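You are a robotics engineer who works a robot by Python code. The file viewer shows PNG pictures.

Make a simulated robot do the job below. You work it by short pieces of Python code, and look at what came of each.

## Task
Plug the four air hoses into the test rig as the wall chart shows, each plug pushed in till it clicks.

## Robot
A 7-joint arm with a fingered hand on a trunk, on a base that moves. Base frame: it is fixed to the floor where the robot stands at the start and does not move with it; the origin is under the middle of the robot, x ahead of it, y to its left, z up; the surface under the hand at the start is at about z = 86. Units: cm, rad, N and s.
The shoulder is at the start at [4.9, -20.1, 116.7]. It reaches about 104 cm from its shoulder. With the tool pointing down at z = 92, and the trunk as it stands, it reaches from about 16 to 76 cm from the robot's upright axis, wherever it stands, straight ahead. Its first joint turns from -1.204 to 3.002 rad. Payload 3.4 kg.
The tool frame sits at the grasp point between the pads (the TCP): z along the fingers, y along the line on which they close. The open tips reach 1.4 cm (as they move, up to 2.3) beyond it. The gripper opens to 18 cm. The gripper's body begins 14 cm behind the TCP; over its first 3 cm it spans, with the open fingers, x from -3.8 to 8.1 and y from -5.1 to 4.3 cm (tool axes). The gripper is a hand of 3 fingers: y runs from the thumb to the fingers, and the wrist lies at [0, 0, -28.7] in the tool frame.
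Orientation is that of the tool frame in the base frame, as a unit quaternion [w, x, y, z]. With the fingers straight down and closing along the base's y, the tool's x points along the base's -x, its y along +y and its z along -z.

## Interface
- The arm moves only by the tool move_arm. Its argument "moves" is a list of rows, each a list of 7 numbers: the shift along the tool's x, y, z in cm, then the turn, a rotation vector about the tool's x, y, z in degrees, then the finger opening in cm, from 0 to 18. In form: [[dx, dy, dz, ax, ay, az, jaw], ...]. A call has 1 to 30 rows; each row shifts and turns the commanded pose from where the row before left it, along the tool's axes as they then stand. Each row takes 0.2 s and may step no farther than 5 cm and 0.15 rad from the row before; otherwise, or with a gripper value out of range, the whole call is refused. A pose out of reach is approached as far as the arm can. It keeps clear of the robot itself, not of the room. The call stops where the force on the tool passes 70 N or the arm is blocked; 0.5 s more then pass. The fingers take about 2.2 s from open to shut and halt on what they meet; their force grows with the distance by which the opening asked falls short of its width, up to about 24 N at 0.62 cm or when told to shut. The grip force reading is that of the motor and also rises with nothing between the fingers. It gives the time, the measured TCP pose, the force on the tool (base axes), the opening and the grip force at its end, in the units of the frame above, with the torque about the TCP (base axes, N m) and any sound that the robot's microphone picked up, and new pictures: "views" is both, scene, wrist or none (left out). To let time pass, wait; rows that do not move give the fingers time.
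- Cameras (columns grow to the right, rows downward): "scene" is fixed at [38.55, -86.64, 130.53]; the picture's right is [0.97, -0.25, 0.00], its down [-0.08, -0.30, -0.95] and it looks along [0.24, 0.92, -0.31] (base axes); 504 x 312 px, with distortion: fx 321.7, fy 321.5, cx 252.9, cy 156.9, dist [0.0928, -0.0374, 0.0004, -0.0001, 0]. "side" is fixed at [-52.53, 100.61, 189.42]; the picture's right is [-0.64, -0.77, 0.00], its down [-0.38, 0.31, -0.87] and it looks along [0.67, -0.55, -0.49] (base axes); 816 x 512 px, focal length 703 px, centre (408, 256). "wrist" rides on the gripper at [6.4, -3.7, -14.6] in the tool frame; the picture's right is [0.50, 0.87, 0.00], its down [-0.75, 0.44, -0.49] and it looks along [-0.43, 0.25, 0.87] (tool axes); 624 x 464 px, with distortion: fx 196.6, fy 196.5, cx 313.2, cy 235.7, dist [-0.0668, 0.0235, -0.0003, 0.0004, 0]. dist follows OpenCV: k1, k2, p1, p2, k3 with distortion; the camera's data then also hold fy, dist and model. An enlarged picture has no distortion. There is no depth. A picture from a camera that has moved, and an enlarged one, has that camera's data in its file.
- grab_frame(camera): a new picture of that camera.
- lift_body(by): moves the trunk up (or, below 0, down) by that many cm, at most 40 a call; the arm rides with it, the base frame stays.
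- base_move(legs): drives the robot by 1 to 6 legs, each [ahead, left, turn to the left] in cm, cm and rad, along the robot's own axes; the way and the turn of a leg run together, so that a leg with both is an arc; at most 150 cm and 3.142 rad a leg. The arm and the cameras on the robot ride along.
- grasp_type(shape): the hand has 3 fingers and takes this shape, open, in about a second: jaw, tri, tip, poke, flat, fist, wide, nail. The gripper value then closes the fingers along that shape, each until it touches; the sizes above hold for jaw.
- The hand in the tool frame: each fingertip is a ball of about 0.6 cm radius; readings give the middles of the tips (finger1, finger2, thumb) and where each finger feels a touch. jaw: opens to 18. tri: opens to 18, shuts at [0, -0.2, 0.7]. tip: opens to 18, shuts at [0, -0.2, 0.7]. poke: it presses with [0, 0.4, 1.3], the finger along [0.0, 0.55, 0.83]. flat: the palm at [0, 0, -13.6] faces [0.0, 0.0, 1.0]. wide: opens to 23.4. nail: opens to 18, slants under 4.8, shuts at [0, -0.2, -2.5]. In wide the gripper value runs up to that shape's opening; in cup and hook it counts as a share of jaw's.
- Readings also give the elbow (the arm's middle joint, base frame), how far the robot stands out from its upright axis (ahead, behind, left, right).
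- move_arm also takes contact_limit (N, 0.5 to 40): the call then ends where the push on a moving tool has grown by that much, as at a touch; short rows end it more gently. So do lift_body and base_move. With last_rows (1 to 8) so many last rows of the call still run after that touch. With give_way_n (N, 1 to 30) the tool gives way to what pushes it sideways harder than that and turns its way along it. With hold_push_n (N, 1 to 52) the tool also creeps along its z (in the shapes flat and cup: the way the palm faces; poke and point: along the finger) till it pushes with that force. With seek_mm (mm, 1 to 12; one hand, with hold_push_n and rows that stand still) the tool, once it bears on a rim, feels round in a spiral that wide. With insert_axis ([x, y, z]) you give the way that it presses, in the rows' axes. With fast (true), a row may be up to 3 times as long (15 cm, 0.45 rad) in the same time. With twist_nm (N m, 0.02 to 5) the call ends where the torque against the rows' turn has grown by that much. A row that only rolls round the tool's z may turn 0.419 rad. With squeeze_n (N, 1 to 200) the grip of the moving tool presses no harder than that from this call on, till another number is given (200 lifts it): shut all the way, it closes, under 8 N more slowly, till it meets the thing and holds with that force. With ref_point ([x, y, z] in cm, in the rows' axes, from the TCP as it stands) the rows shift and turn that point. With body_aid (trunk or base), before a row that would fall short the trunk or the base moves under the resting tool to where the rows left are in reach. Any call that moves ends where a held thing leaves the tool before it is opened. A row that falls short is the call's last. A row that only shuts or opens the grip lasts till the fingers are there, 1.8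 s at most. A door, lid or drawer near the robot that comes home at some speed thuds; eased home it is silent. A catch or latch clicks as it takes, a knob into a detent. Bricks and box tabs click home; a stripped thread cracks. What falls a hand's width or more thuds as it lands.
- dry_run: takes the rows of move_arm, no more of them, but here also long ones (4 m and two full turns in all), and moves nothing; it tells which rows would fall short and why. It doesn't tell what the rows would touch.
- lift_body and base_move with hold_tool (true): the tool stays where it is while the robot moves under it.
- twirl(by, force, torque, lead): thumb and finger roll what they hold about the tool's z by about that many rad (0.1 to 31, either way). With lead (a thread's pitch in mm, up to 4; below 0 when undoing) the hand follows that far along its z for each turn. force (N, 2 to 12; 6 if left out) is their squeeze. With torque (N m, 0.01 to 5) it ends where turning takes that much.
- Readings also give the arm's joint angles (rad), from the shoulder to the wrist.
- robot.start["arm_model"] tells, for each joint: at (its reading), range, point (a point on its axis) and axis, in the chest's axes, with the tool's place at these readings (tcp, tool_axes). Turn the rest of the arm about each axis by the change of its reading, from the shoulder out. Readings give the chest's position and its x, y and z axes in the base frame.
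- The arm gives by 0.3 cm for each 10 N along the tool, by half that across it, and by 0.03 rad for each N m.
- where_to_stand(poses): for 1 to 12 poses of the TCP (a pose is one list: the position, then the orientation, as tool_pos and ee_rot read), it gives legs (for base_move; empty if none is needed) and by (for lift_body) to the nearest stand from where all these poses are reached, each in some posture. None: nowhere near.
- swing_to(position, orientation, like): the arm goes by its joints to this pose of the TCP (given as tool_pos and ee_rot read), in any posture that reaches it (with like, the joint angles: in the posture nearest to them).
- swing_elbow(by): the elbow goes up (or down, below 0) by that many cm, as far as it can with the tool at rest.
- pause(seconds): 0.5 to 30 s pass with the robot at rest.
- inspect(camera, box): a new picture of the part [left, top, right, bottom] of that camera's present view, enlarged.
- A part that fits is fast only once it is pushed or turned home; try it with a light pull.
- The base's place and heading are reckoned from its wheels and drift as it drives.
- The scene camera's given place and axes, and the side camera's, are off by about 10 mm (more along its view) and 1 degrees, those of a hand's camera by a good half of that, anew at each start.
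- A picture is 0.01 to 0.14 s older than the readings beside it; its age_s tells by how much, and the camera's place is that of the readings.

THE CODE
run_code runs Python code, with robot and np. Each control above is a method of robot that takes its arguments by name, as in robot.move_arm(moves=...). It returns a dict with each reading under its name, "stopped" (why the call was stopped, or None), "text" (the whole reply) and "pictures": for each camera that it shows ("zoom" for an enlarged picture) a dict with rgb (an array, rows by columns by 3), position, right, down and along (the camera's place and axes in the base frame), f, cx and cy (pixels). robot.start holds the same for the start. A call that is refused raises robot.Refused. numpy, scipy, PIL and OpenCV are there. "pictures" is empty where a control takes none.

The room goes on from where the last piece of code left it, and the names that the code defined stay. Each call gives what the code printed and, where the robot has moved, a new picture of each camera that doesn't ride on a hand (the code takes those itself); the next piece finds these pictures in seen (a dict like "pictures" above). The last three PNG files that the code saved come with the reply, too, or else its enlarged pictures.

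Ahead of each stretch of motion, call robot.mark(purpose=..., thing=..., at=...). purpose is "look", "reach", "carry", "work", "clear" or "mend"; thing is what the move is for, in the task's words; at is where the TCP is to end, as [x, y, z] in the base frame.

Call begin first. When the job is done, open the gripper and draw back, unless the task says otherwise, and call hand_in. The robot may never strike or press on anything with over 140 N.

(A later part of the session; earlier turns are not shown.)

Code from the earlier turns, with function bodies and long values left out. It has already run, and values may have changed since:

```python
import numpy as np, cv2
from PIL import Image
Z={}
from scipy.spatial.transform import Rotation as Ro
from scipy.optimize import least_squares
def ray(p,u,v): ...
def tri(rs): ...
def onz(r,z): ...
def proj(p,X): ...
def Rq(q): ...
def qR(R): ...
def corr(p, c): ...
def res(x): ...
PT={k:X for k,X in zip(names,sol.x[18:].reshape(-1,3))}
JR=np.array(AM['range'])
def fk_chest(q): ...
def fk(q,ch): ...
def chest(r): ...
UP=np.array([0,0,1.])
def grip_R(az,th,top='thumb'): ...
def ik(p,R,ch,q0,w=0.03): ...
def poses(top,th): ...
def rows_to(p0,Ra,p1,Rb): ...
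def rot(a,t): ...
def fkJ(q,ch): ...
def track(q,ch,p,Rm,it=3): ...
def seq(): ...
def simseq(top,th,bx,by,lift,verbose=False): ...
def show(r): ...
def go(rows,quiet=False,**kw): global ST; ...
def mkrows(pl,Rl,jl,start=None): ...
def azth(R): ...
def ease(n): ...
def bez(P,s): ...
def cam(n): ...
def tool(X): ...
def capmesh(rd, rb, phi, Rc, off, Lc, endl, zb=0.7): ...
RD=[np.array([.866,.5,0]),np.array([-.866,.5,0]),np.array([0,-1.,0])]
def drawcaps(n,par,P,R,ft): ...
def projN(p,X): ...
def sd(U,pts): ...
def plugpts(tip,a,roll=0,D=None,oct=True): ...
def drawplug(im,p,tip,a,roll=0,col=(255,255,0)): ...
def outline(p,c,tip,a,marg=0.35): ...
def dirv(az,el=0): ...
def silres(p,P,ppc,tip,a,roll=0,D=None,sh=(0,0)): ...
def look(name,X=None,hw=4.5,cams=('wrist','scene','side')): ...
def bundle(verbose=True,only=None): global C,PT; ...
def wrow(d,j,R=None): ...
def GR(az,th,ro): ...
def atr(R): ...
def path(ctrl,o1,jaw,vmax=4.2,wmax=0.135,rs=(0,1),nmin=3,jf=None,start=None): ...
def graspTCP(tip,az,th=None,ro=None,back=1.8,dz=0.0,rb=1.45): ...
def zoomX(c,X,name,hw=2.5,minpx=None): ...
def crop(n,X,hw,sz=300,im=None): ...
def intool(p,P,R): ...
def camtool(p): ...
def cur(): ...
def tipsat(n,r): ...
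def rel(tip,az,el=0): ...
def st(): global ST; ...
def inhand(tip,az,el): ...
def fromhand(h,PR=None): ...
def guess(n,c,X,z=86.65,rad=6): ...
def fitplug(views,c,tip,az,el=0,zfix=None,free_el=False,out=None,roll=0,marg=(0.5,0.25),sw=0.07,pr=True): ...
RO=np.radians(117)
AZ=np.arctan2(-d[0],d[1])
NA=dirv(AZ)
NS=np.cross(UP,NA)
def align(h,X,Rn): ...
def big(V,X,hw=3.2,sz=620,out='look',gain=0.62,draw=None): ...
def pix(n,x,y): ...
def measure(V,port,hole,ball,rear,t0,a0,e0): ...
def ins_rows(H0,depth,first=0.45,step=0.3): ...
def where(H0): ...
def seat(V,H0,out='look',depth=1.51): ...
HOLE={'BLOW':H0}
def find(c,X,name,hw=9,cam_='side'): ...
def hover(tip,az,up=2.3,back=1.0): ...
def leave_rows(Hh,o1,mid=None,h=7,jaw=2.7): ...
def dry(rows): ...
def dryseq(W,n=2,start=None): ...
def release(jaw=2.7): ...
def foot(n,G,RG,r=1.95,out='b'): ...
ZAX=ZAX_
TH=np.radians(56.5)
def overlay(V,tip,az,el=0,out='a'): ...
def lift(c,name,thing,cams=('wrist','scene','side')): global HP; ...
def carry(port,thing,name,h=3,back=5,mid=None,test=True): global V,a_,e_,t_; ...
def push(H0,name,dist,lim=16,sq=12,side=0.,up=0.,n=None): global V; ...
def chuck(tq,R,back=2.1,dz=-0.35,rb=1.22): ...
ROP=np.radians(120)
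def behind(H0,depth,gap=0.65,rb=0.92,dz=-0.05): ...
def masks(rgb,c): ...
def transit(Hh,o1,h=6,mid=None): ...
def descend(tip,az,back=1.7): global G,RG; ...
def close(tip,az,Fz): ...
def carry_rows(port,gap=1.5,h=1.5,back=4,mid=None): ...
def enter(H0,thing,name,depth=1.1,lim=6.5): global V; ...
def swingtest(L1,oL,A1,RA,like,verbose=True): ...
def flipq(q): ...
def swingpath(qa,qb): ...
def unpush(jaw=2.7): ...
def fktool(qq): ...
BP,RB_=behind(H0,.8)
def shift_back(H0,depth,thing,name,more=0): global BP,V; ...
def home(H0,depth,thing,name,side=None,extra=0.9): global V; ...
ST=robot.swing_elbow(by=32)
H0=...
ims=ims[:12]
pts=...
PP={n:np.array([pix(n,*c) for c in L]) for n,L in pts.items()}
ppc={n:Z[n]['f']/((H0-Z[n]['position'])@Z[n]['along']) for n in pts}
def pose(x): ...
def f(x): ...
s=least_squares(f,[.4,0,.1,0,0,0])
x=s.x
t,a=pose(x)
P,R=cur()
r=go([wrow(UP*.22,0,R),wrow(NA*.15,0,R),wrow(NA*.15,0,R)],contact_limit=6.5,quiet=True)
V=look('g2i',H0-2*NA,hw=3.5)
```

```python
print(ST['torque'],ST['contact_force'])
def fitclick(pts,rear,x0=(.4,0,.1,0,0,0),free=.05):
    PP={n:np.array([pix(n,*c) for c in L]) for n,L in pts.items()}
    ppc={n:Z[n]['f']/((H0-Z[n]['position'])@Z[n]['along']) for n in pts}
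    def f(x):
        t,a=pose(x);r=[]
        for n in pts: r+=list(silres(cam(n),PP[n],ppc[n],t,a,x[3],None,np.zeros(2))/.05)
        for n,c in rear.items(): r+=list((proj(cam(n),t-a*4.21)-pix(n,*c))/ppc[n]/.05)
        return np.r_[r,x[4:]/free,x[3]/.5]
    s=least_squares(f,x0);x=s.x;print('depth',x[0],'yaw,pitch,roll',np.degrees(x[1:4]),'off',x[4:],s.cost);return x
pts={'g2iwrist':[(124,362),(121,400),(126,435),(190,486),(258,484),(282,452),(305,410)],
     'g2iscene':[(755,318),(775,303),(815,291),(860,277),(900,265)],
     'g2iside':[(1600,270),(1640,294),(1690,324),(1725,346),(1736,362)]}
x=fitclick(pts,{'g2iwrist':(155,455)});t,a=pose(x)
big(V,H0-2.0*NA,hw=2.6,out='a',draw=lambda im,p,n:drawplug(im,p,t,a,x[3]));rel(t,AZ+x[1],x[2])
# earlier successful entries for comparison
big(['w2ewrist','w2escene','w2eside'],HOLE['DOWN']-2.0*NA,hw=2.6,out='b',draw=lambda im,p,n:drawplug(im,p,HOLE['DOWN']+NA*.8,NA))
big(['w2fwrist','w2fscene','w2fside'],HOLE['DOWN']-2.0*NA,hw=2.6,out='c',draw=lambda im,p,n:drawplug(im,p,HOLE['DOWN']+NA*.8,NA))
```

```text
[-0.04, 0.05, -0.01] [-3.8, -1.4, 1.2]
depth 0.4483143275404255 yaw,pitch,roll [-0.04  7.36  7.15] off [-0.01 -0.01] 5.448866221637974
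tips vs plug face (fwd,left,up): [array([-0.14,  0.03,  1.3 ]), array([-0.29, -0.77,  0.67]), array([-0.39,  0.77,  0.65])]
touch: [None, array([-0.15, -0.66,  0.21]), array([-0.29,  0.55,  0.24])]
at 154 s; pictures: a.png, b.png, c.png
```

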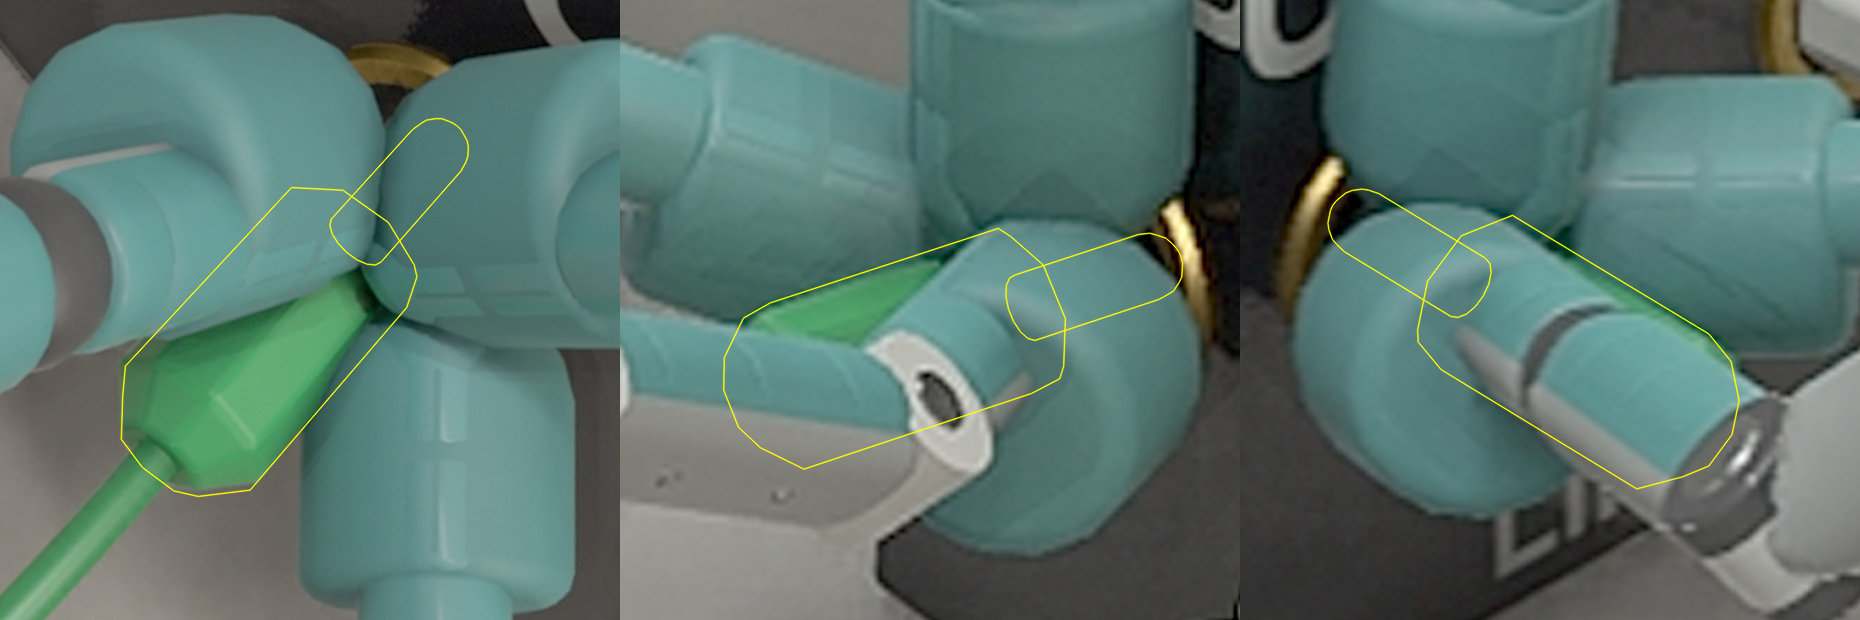

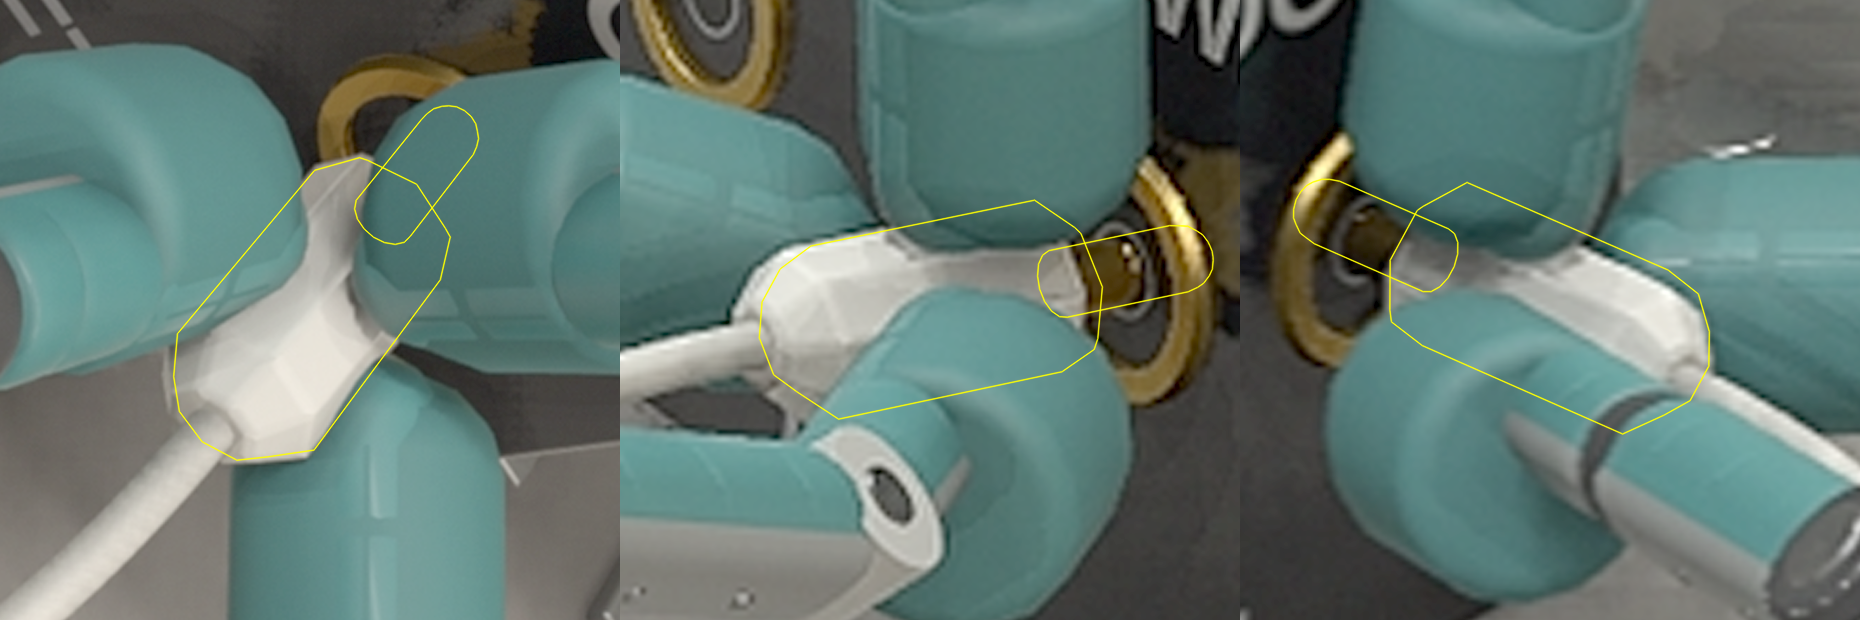

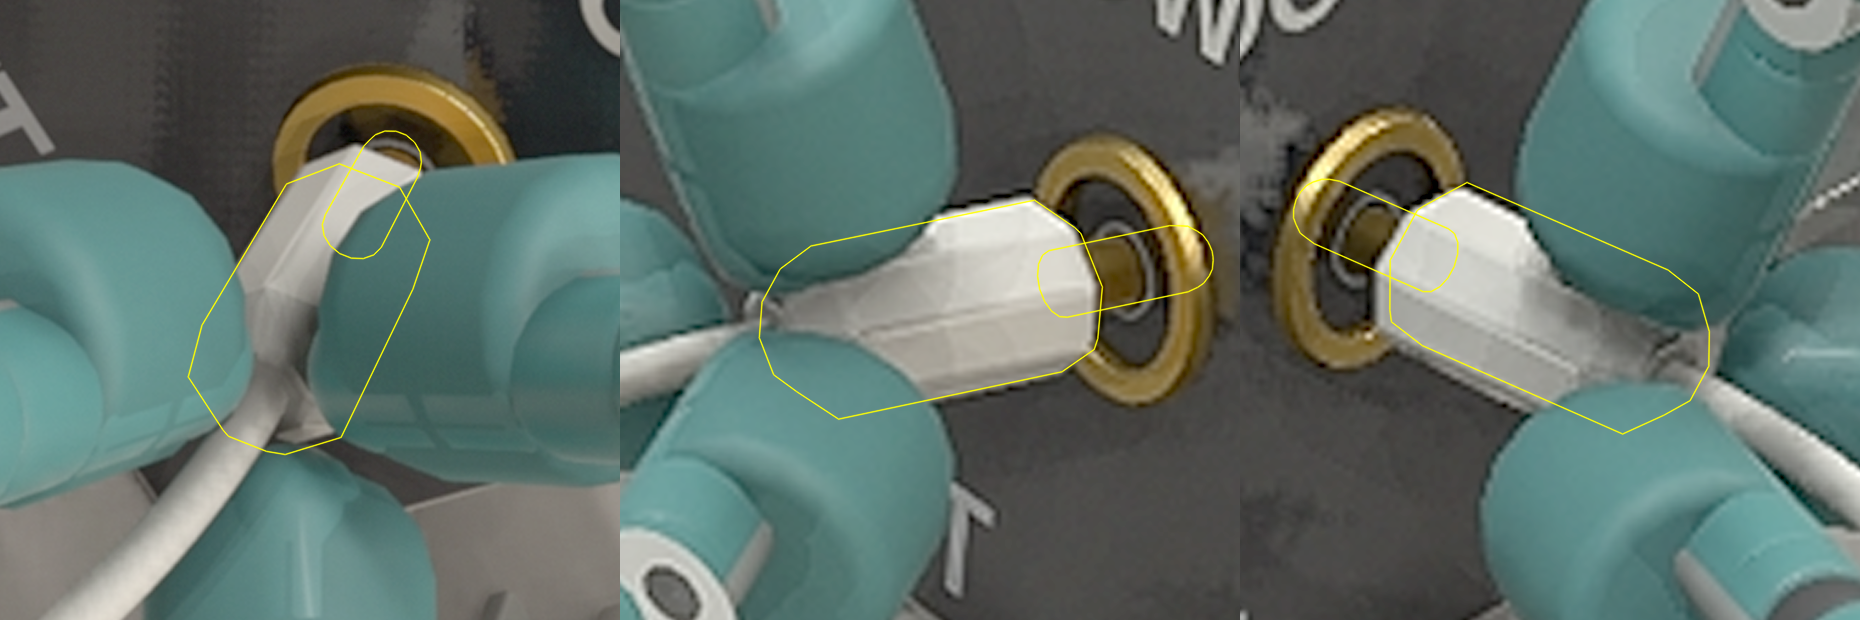

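```python
print(np.degrees(atr(cur()[1])),np.degrees([TH,RO,ROP]),RD,HOLE,PT)
ch=chest(ST);q0=np.array(ST['joint angles'])
for daz in (0,6,12):
  for th in (60,64,67,70):
    R=GR(AZ+np.radians(daz),np.radians(th),ROP);p=H0-NA*4.1-R.apply((RD[1]+RD[2])*.46+[0,0,.7])
    print(daz,th,ik(p,R,ch,q0))
```

```text
[  8.26  54.78 116.96] [ 56.5 117.  120. ] [array([0.87, 0.5 , 0.  ]), array([-0.87,  0.5 ,  0.  ]), array([ 0., -1.,  0.])] {'BLOW': array([ 83.2 , -28.53,  90.49]), 'A': array([76.85, 16.6 , 90.51]), 'B': array([77.64, 11.2 , 90.49]), 'DOWN': array([ 81.22, -14.64,  90.5 ])} {'OUT': array([73.8 , 37.88, 90.46]), 'IN': array([75.93, 22.52, 90.45]), 'A': array([76.82, 16.59, 90.46]), 'B': array([77.54, 11.15, 90.45]), 'C': array([78.31,  5.68, 90.45]), 'UP': array([80.34, -8.7 , 90.45]), 'DOWN': array([ 81.21, -14.64,  90.45]), 'BLOW': array([ 83.13, -28.46,  90.46]), 'r2tip': array([ 68.68, -39.35,  86.75]), 'g2tip': array([ 61.29, -37.38,  86.73]), 'w2tip': array([ 50.5 , -21.7 ,  86.63]), 'b2tip': array([44.86, -5.98, 86.55]), 'g1tip': array([51.58,  8.25, 86.65]), 'r1tip': array([46.52, 29.9 , 86.76]), 'w1tip': array([51.39, 32.96, 86.71]), 'b1tip': array([42.83, 42.81, 86.78]), 'r2b': array([ 67.88, -36.66,  86.76]), 'g2b': array([ 60.71, -34.62,  86.76]), 'w2b': array([ 50.54, -18.85,  86.76]), 'b2b': array([44.68, -3.06, 86.77]), 'g1b': array([52.08,  5.54, 86.75]), 'r1b': array([47.44, 27.25, 86.75]), 'w1b': array([51.58, 30.19, 86.77]), 'b1b': array([42.95, 39.97, 86.75])}
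0 60 (array([ 1.95,  0.6 , -2.1 ,  1.81, -2.62,  0.87, -0.42]), np.float64(0.0006383481613283098), array([ 37.12, -39.61, 124.78]))
0 64 (array([ 1.88,  0.63, -2.05,  1.85, -2.76,  0.93, -0.37]), np.float64(0.0018966889036816795), array([ 36.99, -40.54, 122.6 ]))
0 67 (array([ 1.86,  0.63, -2.06,  1.88, -2.86,  0.97, -0.31]), np.float64(0.026743079776132096), array([ 37.1 , -40.53, 121.99]))
0 70 (array([ 2.17,  0.22, -2.57,  1.88, -2.86,  0.98,  0.31]), np.float64(0.9251449347081954), array([ 39.13, -26.87, 133.16]))
6 60 (array([ 1.83,  0.72, -1.94,  1.8 , -2.61,  0.77, -0.66]), np.float64(0.0005126295890909997), array([ 35.31, -43.33, 120.91]))
6 64 (array([ 1.53,  0.81, -1.59,  1.84, -2.73,  0.84, -0.83]), np.float64(0.0016514137534664412), array([ 33.38, -45.65, 112.97]))
6 67 (array([ 1.25,  0.82, -1.27,  1.86, -2.81,  0.87, -1.  ]), np.float64(0.0023817016786305545), array([ 31.23, -46.07, 106.36]))
6 70 (array([ 0.83,  0.71, -0.77,  1.87, -2.85,  0.88, -1.35]), np.float64(0.002774759740989604), array([ 27.03, -43.44,  95.83]))
12 60 (array([ 1.88,  0.75, -2.01,  1.77, -2.58,  0.61, -0.73]), np.float64(0.00018126225727672189), array([ 34.49, -44.16, 122.06]))
12 64 (array([ 1.49,  0.86, -1.54,  1.8 , -2.63,  0.69, -1.  ]), np.float64(0.0008424239358970995), array([ 31.95, -47.04, 112.2 ]))
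12 67 (array([ 1.18,  0.85, -1.18,  1.82, -2.68,  0.72, -1.2 ]), np.float64(0.0012845751812377377), array([ 29.6 , -47.14, 105.16]))
12 70 (array([ 0.87,  0.78, -0.82,  1.82, -2.7 ,  0.72, -1.44]), np.float64(0.0014566219046328332), array([ 26.71, -45.41,  97.85]))
at 154 s; pictures: none, as the robot has not moved
```

```python
P,R=cur();Rg=GR(AZ,TH,RO)
t,a=pose(x);pin=t-a*(1.51+2.0)-UP*.18
G=pin-Rg.apply([-.5,-.35,.62])
robot.mark(purpose='mend',thing='regrip green plug at UP',at=[float(v) for v in G])
Pc=P+NA*.12-UP*.02
rows=[wrow(-NA*.1,1.9,R),wrow(-NA*.35,2.6,R)]+list(path([G-UP*0+UP*.4,G],[AZ,TH,RO],2.6,vmax=.8,start=(Pc-NA*.45,R)))
r=go(rows,quiet=True,squeeze_n=8);print(r['stopped'],r.get('heard'),cur()[0],G,r['contact_force'],r['finger_gap']);rel(t,AZ+x[1],x[2])
V=look('g2j',H0-2*NA,hw=3.5);big(V,H0-2.0*NA,hw=2.6,draw=lambda im,p,n:drawplug(im,p,t,a))
```

```text
None None [77.31 -9.18 90.85] [77.25 -9.18 90.81] [0.2, 0.3, 0.8] 2.41
tips vs plug face (fwd,left,up): [array([-0.11, -0.24,  1.67]), array([-2.2 , -1.78, -0.59]), array([-1.98,  1.61, -0.39])]
at 156 s; pictures: scene, side, look.png
```

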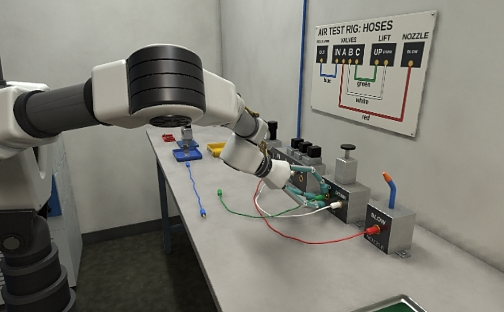

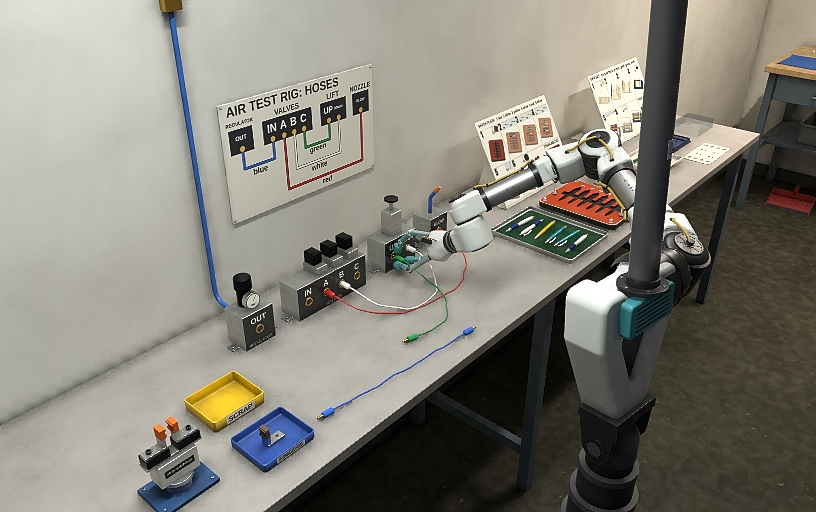

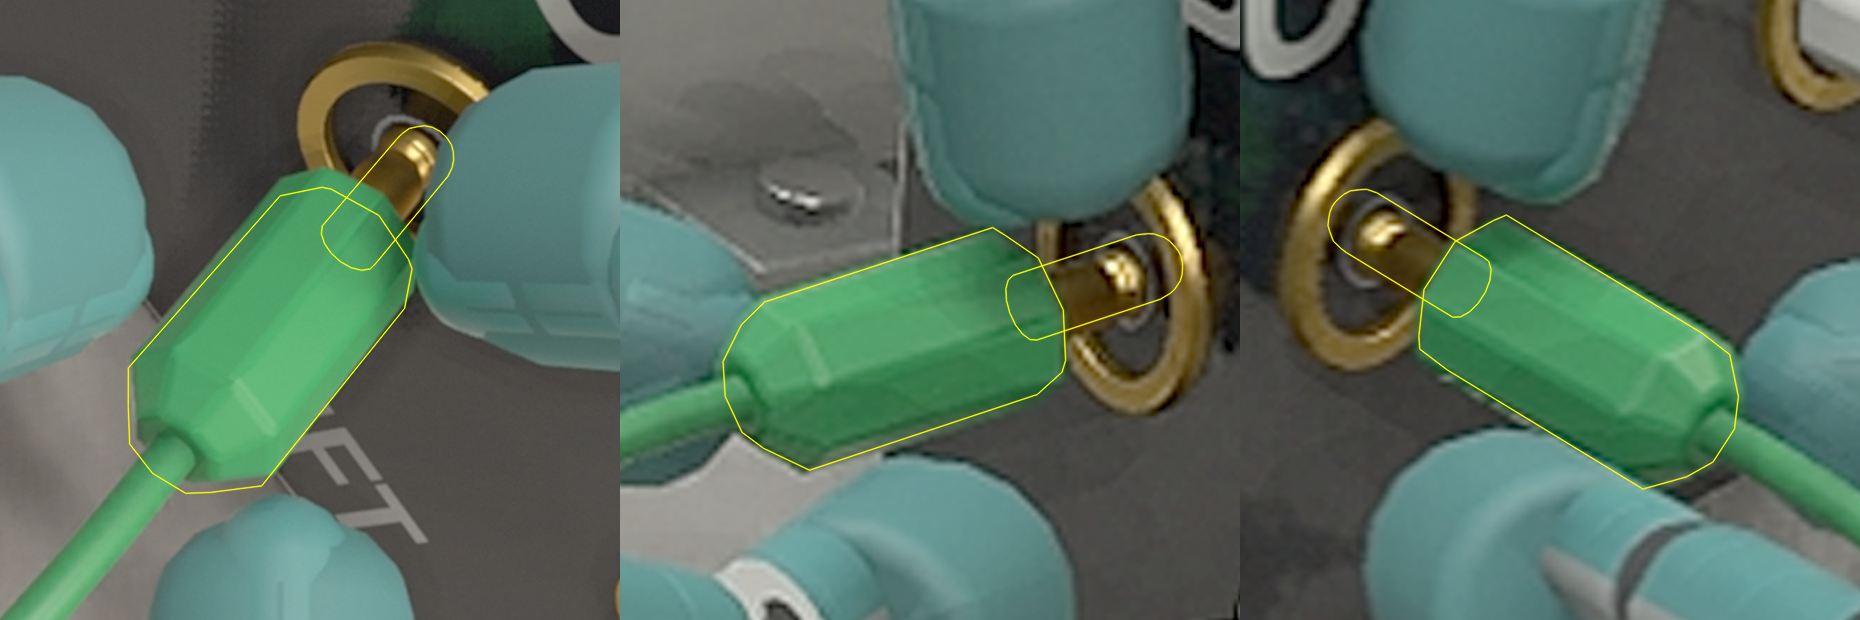

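```python
P,R=cur();robot.mark(purpose='work',thing='push green plug into UP',at=[float(v) for v in P+UP*.3+NA*.6])
r=go([wrow(NS*.06,0,R),wrow([0,0,0],0,R),wrow(UP*.28,0,R),wrow(NA*.2,0,R),wrow(NA*.2,0,R),wrow(NA*.2,0,R)],squeeze_n=8,contact_limit=9,quiet=True)
F=np.array(r['contact_force']);print(r['stopped'],r.get('heard'),'gap',r['finger_gap'],r['finger_force'],np.array([F@NA,F@NS,F[2]]));rel(H0+NA*.8,AZ)
V=look('g2k',H0-2*NA,hw=3.5);big(V,H0-2.0*NA,hw=2.6,draw=lambda im,p,n:drawplug(im,p,H0+NA*.8,NA))
```

```text
None None gap 1.29 8.0 [-3.58 -0.31  0.6 ]
tips vs plug face (fwd,left,up): [array([-1.01, -0.23,  1.07]), array([-1.89, -1.23, -0.39]), array([-1.75,  0.85, -0.17])]
touch: [array([-0.76, -0.31,  0.61]), array([-1.99, -0.88, -0.46]), array([-1.81,  0.53, -0.19])]
at 159 s; pictures: scene, side, look.png
```

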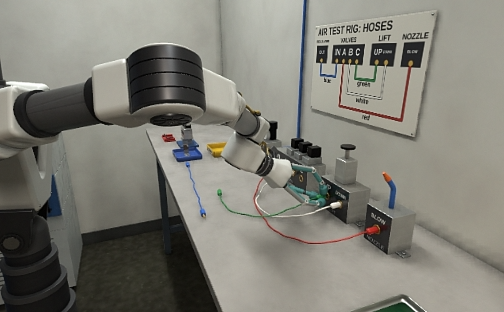

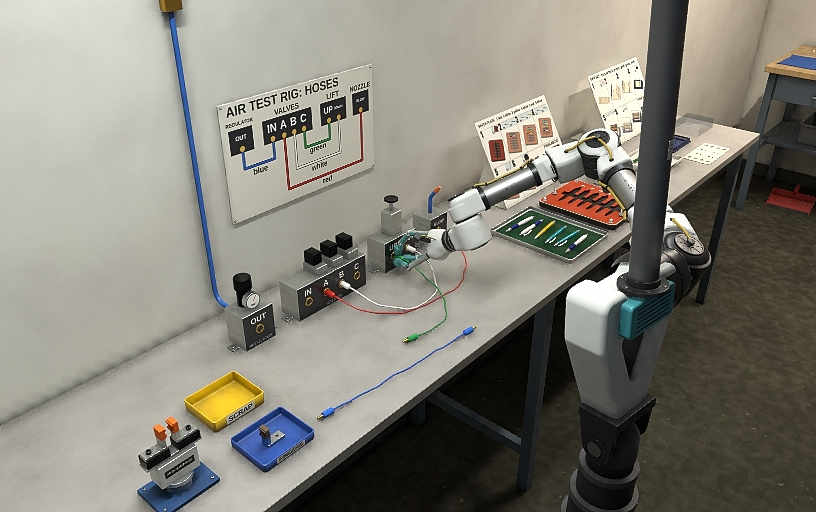

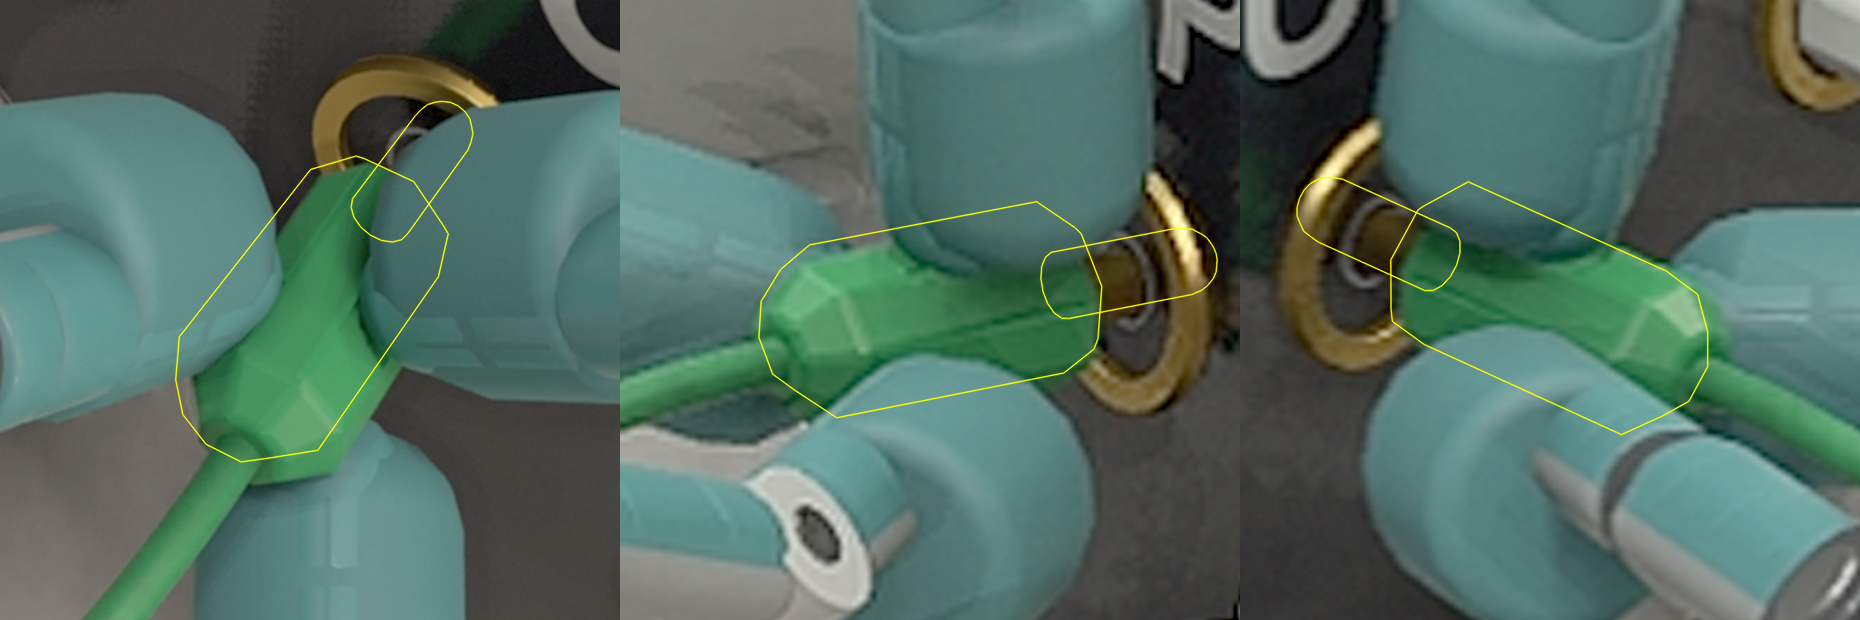

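```python
THP=np.radians(62)
def shift_back(H0,depth,thing,name,more=0,dz=-0.03):
    global V,BP
    P,R=cur();F=np.array(ST['contact_force']);Pc=P-F*0.035+NA*more
    BP,RB_=behind(H0,depth,gap=0.7,dz=dz)
    robot.mark(purpose='work',thing=thing,at=[float(x) for x in BP])
    rows=([wrow(NA*more,0,R),wrow([0,0,0],0,R)] if more else [])+[wrow([0,0,0],2.0,R)]+list(path([BP],[AZ,THP,ROP],2.0,vmax=.9,wmax=.11,start=(Pc,R)))+[wrow([0,0,0],0.65,RB_)]
    r=go(rows,quiet=True);print(r['stopped'],cur()[0],BP,r['contact_force'],r['finger_gap'],r['finger_force'],r['joint angles'],r['elbow']);rel(H0+NA*depth,AZ)
    V=look(name,H0-3*NA);big(V,H0-2.2*NA,hw=3.2,draw=lambda im,p,n:drawplug(im,p,H0+NA*depth,NA))
shift_back(H0,0.78,'push green plug into UP','g2l')
```

```text
None [75.93 -9.19 91.16] [75.94 -9.27 91.24] [0.0, 0.5, 1.2] 0.58 3.1 [1.937, 0.583, -2.119, 1.836, -2.709, 0.909, -0.337] [37.66, -38.88, 125.47]
tips vs plug face (fwd,left,up): [array([-2.92, -0.  ,  0.91]), array([-3.48, -0.61, -0.05]), array([-3.34,  0.77, -0.08])]
touch: [array([-2.35,  0.14,  0.47]), None, None]
at 162 s; pictures: scene, side, look.png
```

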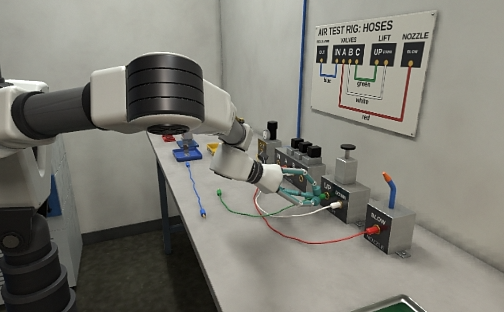

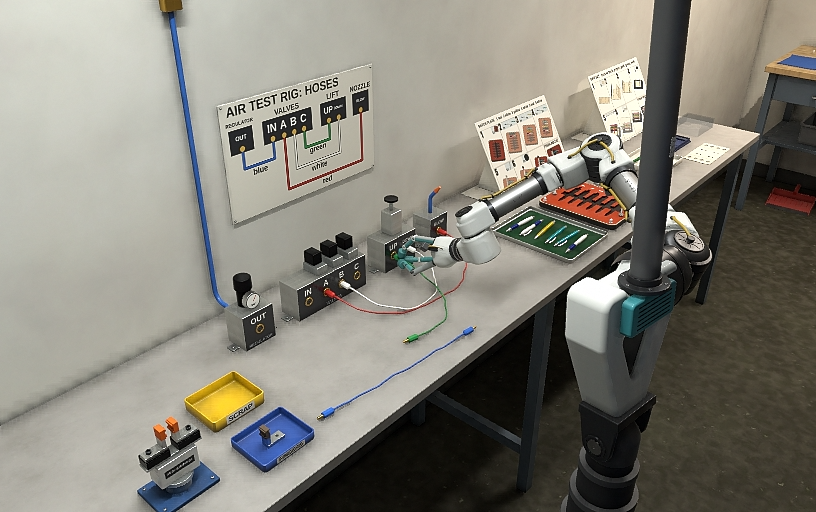

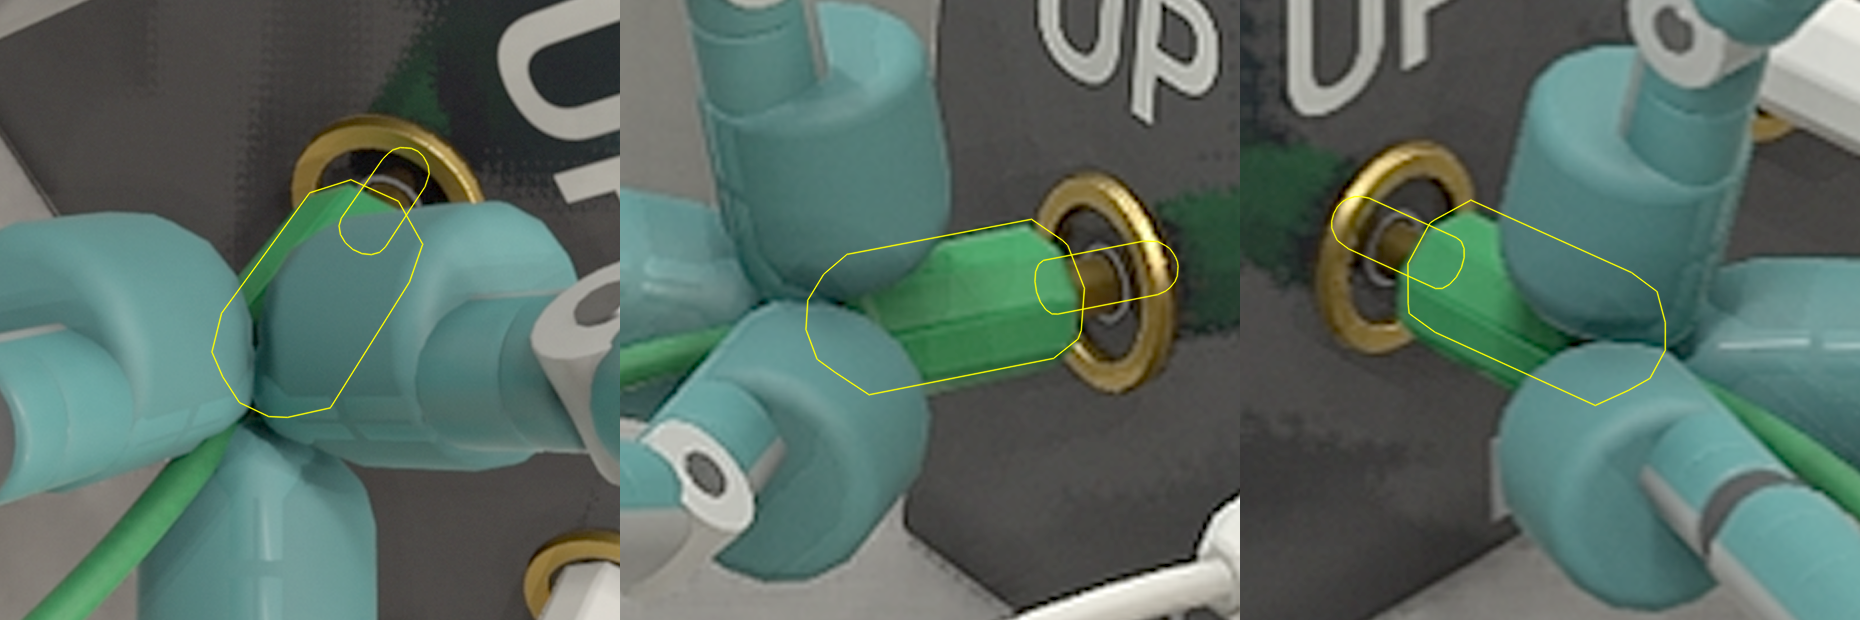

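```python
r=home(H0,0.8,'push green plug into UP','g2m',extra=0.95)
```

```text
dist 2.5 side -0.05 up -0.02
stopped in row 10: the force on the tool changed by as much as was asked; the commanded pose now lies on the row's line, as far along as the tool got heard snap F [-6.84 -0.57  3.6 ] gap 0.79 5.4
tips vs plug face (fwd,left,up): [array([-2.29, -0.06,  1.07]), array([-2.69, -0.91,  0.13]), array([-2.84,  0.77,  0.2 ])]
touch: [array([-2.34,  0.01,  0.67]), array([-2.51, -0.64,  0.08]), array([-2.5 ,  0.47,  0.11])]
at 164 s; pictures: scene, side, look.png
```

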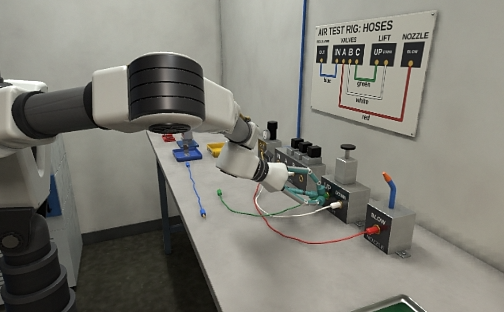

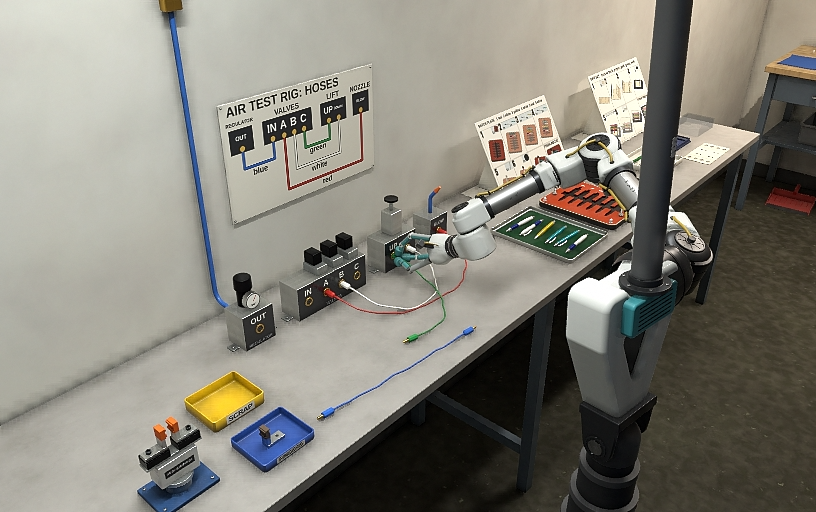

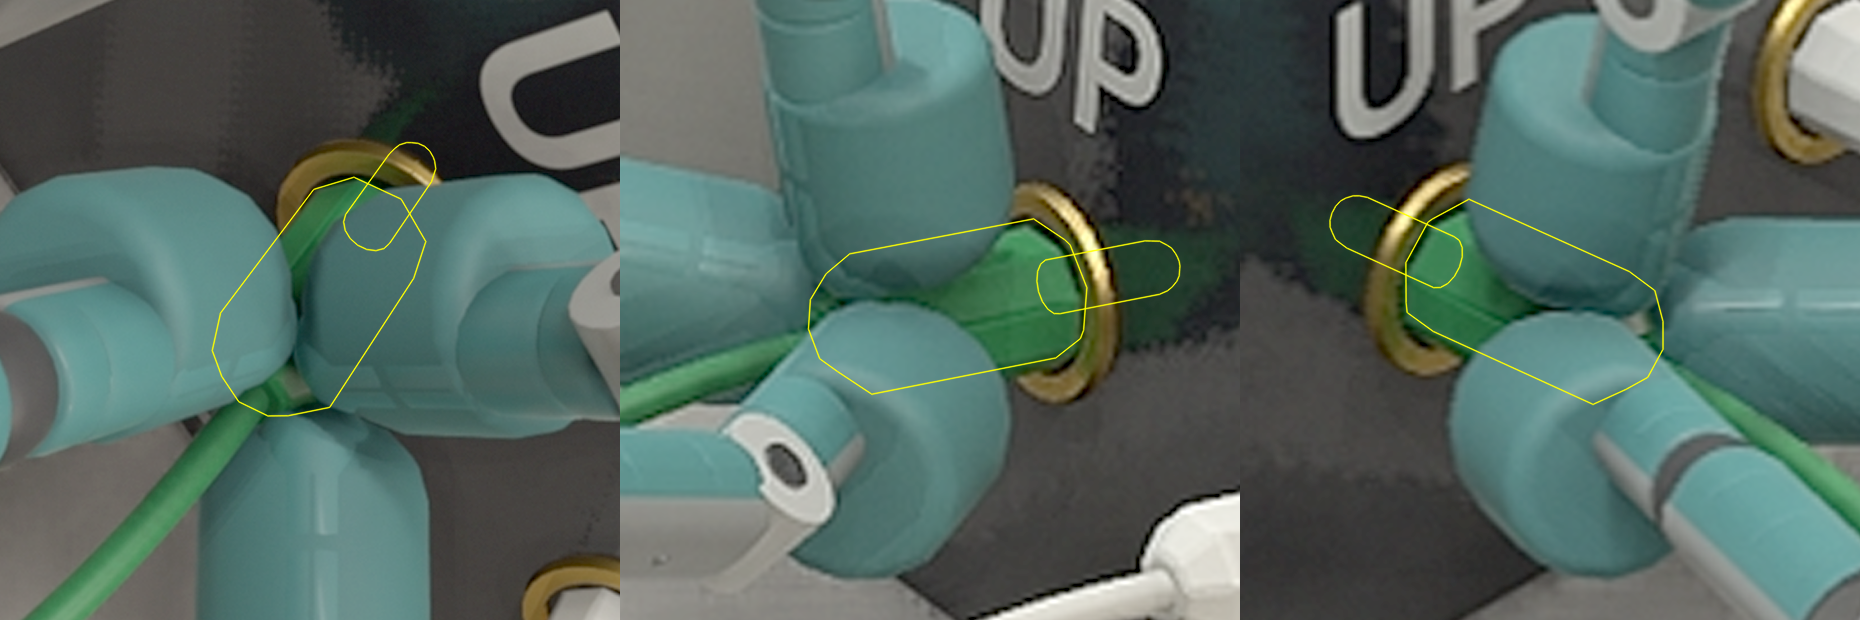

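```python
HOLE['UP']=H0.copy()
t_,a_,V=find('g',[53,7,ZAX],'g1a')
print(t_,np.degrees(a_),V)
tip,az,_=fitplug(V,'g',t_,a_,zfix=ZAX,out='a',sw=0.03)
t2,a2,V2=find('b',[44.8,-4,ZAX],'b2a');tb2,ab2,_=fitplug(V2,'b',t2,a2,zfix=ZAX,out='b',sw=0.03)
z=robot.inspect(camera='side',box=[270,230,500,400])['pictures']['zoom'];Image.fromarray(z['rgb']).save('c.png')
```

```text
[51.61 11.96 86.68] 86.6694223407106 ['g1aside', 'g1ascene']
tip [51.55 12.15 86.69] az,el,roll [85.84 -0.3  -7.18] shifts [ 0.01 -0.06 -0.03 -0.03  1.  ] n [202, 89] cost 20.6
tip [44.79 -5.76 86.69] az,el,roll [-87.88   0.05   5.87] shifts [ 0.02 -0.05 -0.01 -0.05  1.  ] n [182, 128] cost 16.3
at 164 s; pictures: a.png, b.png, c.png
```

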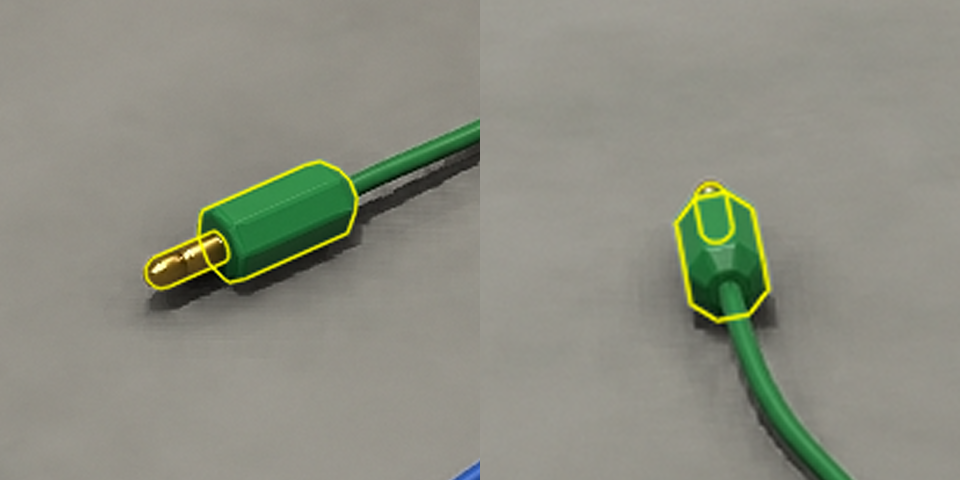

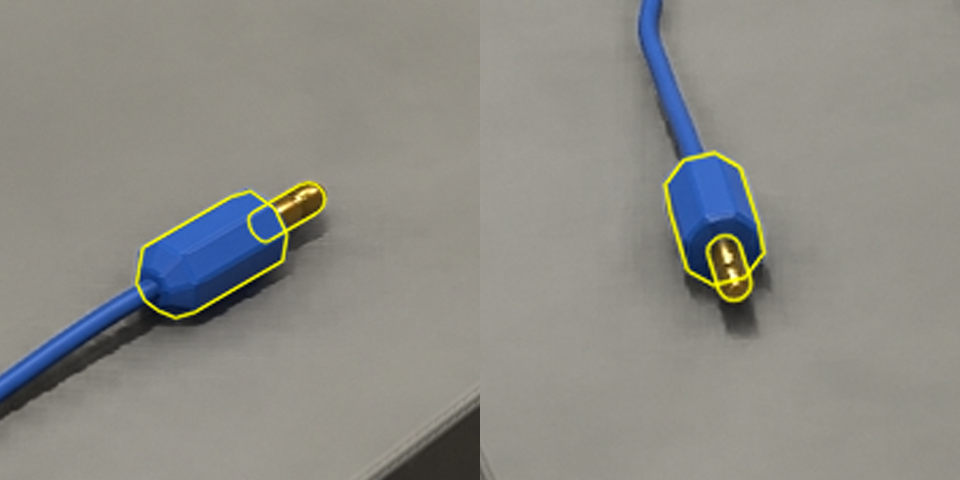

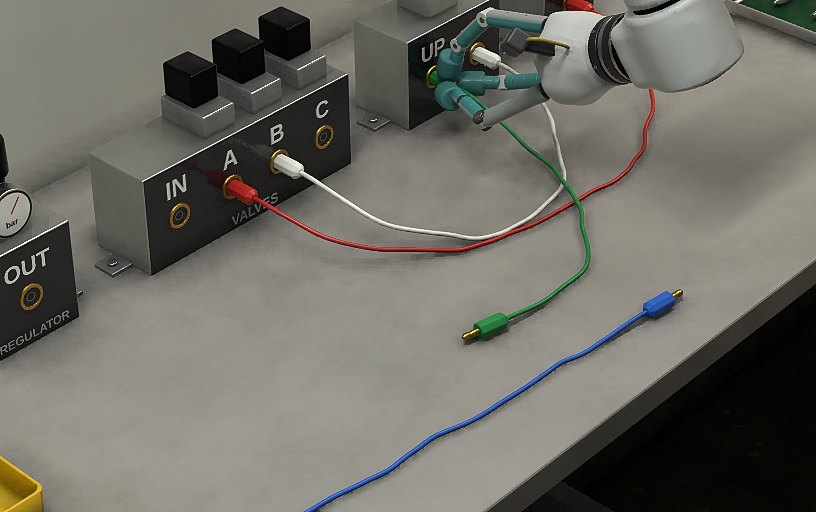

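```python
Hh,G,RG=hover(tip,az,up=2.0,back=.3)
rows=transit(Hh,[az,TH,RO],h=6);print(len(rows),Hh);dry(rows)
ch=chest(ST);q=np.array(ST['joint angles']);P,R=cur()
p=P.copy();Rr=R
for i,w in enumerate(rows):
    p=p+Rr.apply(w[:3]);Rr=Rr*Ro.from_rotvec(np.radians(w[3:6]));q,e,el=ik(p,Rr,ch,q)
    if i%2==0 or i==len(rows)-1: print(i,p.round(1),q.round(2),round(e,2),el.round(0))
print(JR)
```

```text
17 [51.3   8.16 89.7 ]
every row is in reach
fingertips at the last pose, as now bent (base frame): [[51.5, 8.8, 89.3], [52.3, 8.3, 88.4], [50.6, 8.4, 88.6]]
0 [76.8 -9.1 91.4] [ 1.9   0.6  -2.07  1.79 -2.69  0.88 -0.41] 0.0 [ 37. -40. 124.]
2 [75.2 -9.3 91.9] [ 1.89  0.64 -2.04  1.85 -2.69  0.92 -0.43] 0.0 [ 37. -41. 124.]
4 [73.  -8.7 93.2] [ 1.67  0.82 -1.72  1.91 -2.63  0.86 -0.79] 0.0 [ 33. -46. 118.]
6 [68.7 -6.5 94.3] [ 1.76  0.9  -1.81  1.97 -2.48  0.63 -0.98] 0.0 [ 31. -49. 120.]
8 [63.  -2.7 94.7] [ 1.91  0.92 -2.    2.   -2.25  0.38 -1.23] 0.0 [ 30. -49. 123.]
10 [57.3  1.7 94.1] [ 1.89  0.92 -2.09  1.97 -1.57  0.19 -2.07] 0.0 [ 30. -49. 122.]
12 [53.2  5.3 92.7] [ 1.57  0.93 -1.81  1.93 -1.17  0.36 -2.7 ] 0.0 [ 30. -49. 115.]
14 [51.3  7.4 91. ] [ 0.91  0.74 -0.95  1.81 -1.45  0.94 -2.8 ] 0.0 [ 28. -44.  98.]
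16 [51.   8.1 89.7] [ 0.76  0.62 -0.74  1.78 -1.56  1.12 -2.85] 0.0 [ 27. -41.  94.]
[[-1.15  2.97]
 [-0.4   2.57]
 [-2.57  2.57]
 [ 0.03  2.51]
 [-2.86  2.86]
 [-2.01  2.01]
 [-3.    3.  ]]
at 164 s; pictures: scene, side
```

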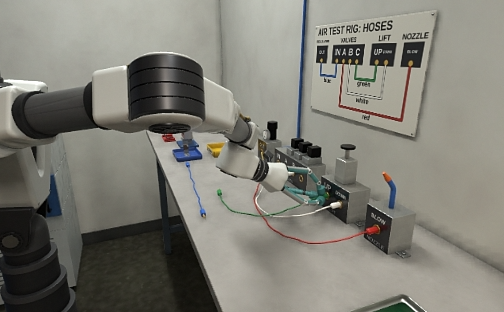

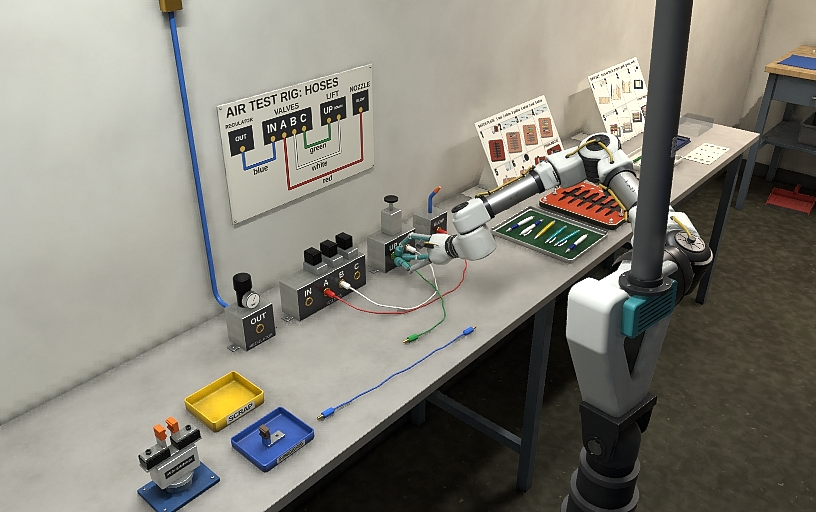

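```python
def path(ctrl,o1,jaw,vmax=4.2,wmax=0.135,rs=(0,1),nmin=3,jf=None,start=None,dip=0):
    """Bezier from the present pose through ctrl; azimuth, tilt and roll change over the share rs of the way"""
    p0,Ra=start or cur();o0=atr(Ra);o1=np.array(o1,float)
    for n in range(nmin,91):
        ss=ease(n);pl=[bez([p0]+list(ctrl),s) for s in ss]
        u=np.clip((ss-rs[0])/(rs[1]-rs[0]),0,1);Rl=[GR(*(o0+(o1-o0)*s-np.array([0,np.radians(dip)*np.sin(np.pi*s),0]))) for s in u]
        rows=np.array(mkrows(pl,Rl,[jaw if jf is None else jf(s) for s in ss],start=(p0,Ra)))
        if np.linalg.norm(rows[:,:3],axis=1).max()<vmax and np.radians(np.linalg.norm(rows[:,3:6],axis=1).max())<wmax: break
    return rows
def transit(Hh,o1,h=6,mid=None,dip=0):
    rows,s0=unpush()
    return rows+list(path([s0[0]-NA*5+UP*h*.8]+(mid or [])+[Hh+UP*h-dirv(o1[0])*2,Hh],o1,2.7,start=s0,rs=(0.05,.95),dip=dip))
def simq(rows,q=None,every=2,start=None,ch=None):
    ch=ch or chest(ST);q=np.array(ST['joint angles']) if q is None else q;p,Rr=start or cur()
    for i,w in enumerate(rows):
        p=p+Rr.apply(w[:3]);Rr=Rr*Ro.from_rotvec(np.radians(w[3:6]));q,e,el=ik(p,Rr,ch,q)
        if i%every==0 or i==len(rows)-1: print(i,p.round(1),q.round(2),round(e,2),el.round(0))
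    return q
rows=transit(Hh,[az,TH,RO],h=6,dip=13);print(len(rows));simq(rows)
dry(rows+[wrow(G-Hh-UP*.3,2.7,RG)])
```

```text
17
0 [76.8 -9.1 91.4] [ 1.9   0.6  -2.07  1.79 -2.69  0.88 -0.41] 0.0 [ 37. -40. 124.]
2 [75.2 -9.3 91.9] [ 1.89  0.64 -2.04  1.85 -2.69  0.92 -0.43] 0.0 [ 37. -41. 124.]
4 [73.  -8.7 93.2] [ 1.93  0.73 -2.01  1.87 -2.51  0.77 -0.67] 0.0 [ 34. -44. 124.]
6 [68.7 -6.5 94.3] [ 2.09  0.74 -2.17  1.86 -2.14  0.53 -1.03] 0.0 [ 33. -44. 129.]
8 [63.  -2.7 94.7] [ 2.15  0.76 -2.24  1.88 -1.7   0.4  -1.57] 0.0 [ 32. -45. 130.]
10 [57.3  1.7 94.1] [ 2.02  0.81 -2.14  1.93 -1.44  0.39 -2.05] 0.0 [ 32. -46. 126.]
12 [53.2  5.3 92.7] [ 1.77  0.86 -1.96  1.92 -1.21  0.41 -2.55] 0.0 [ 32. -47. 120.]
14 [51.3  7.4 91. ] [ 1.03  0.78 -1.1   1.82 -1.4   0.87 -2.79] 0.0 [ 29. -45. 102.]
16 [51.   8.1 89.7] [ 0.76  0.62 -0.75  1.78 -1.56  1.11 -2.85] 0.0 [ 27. -41.  94.]
every row is in reach
fingertips at the last pose, as now bent (base frame): [[51.5, 9.1, 87.1], [52.4, 8.6, 86.2], [50.6, 8.7, 86.3]]
at 164 s; pictures: scene, side
```

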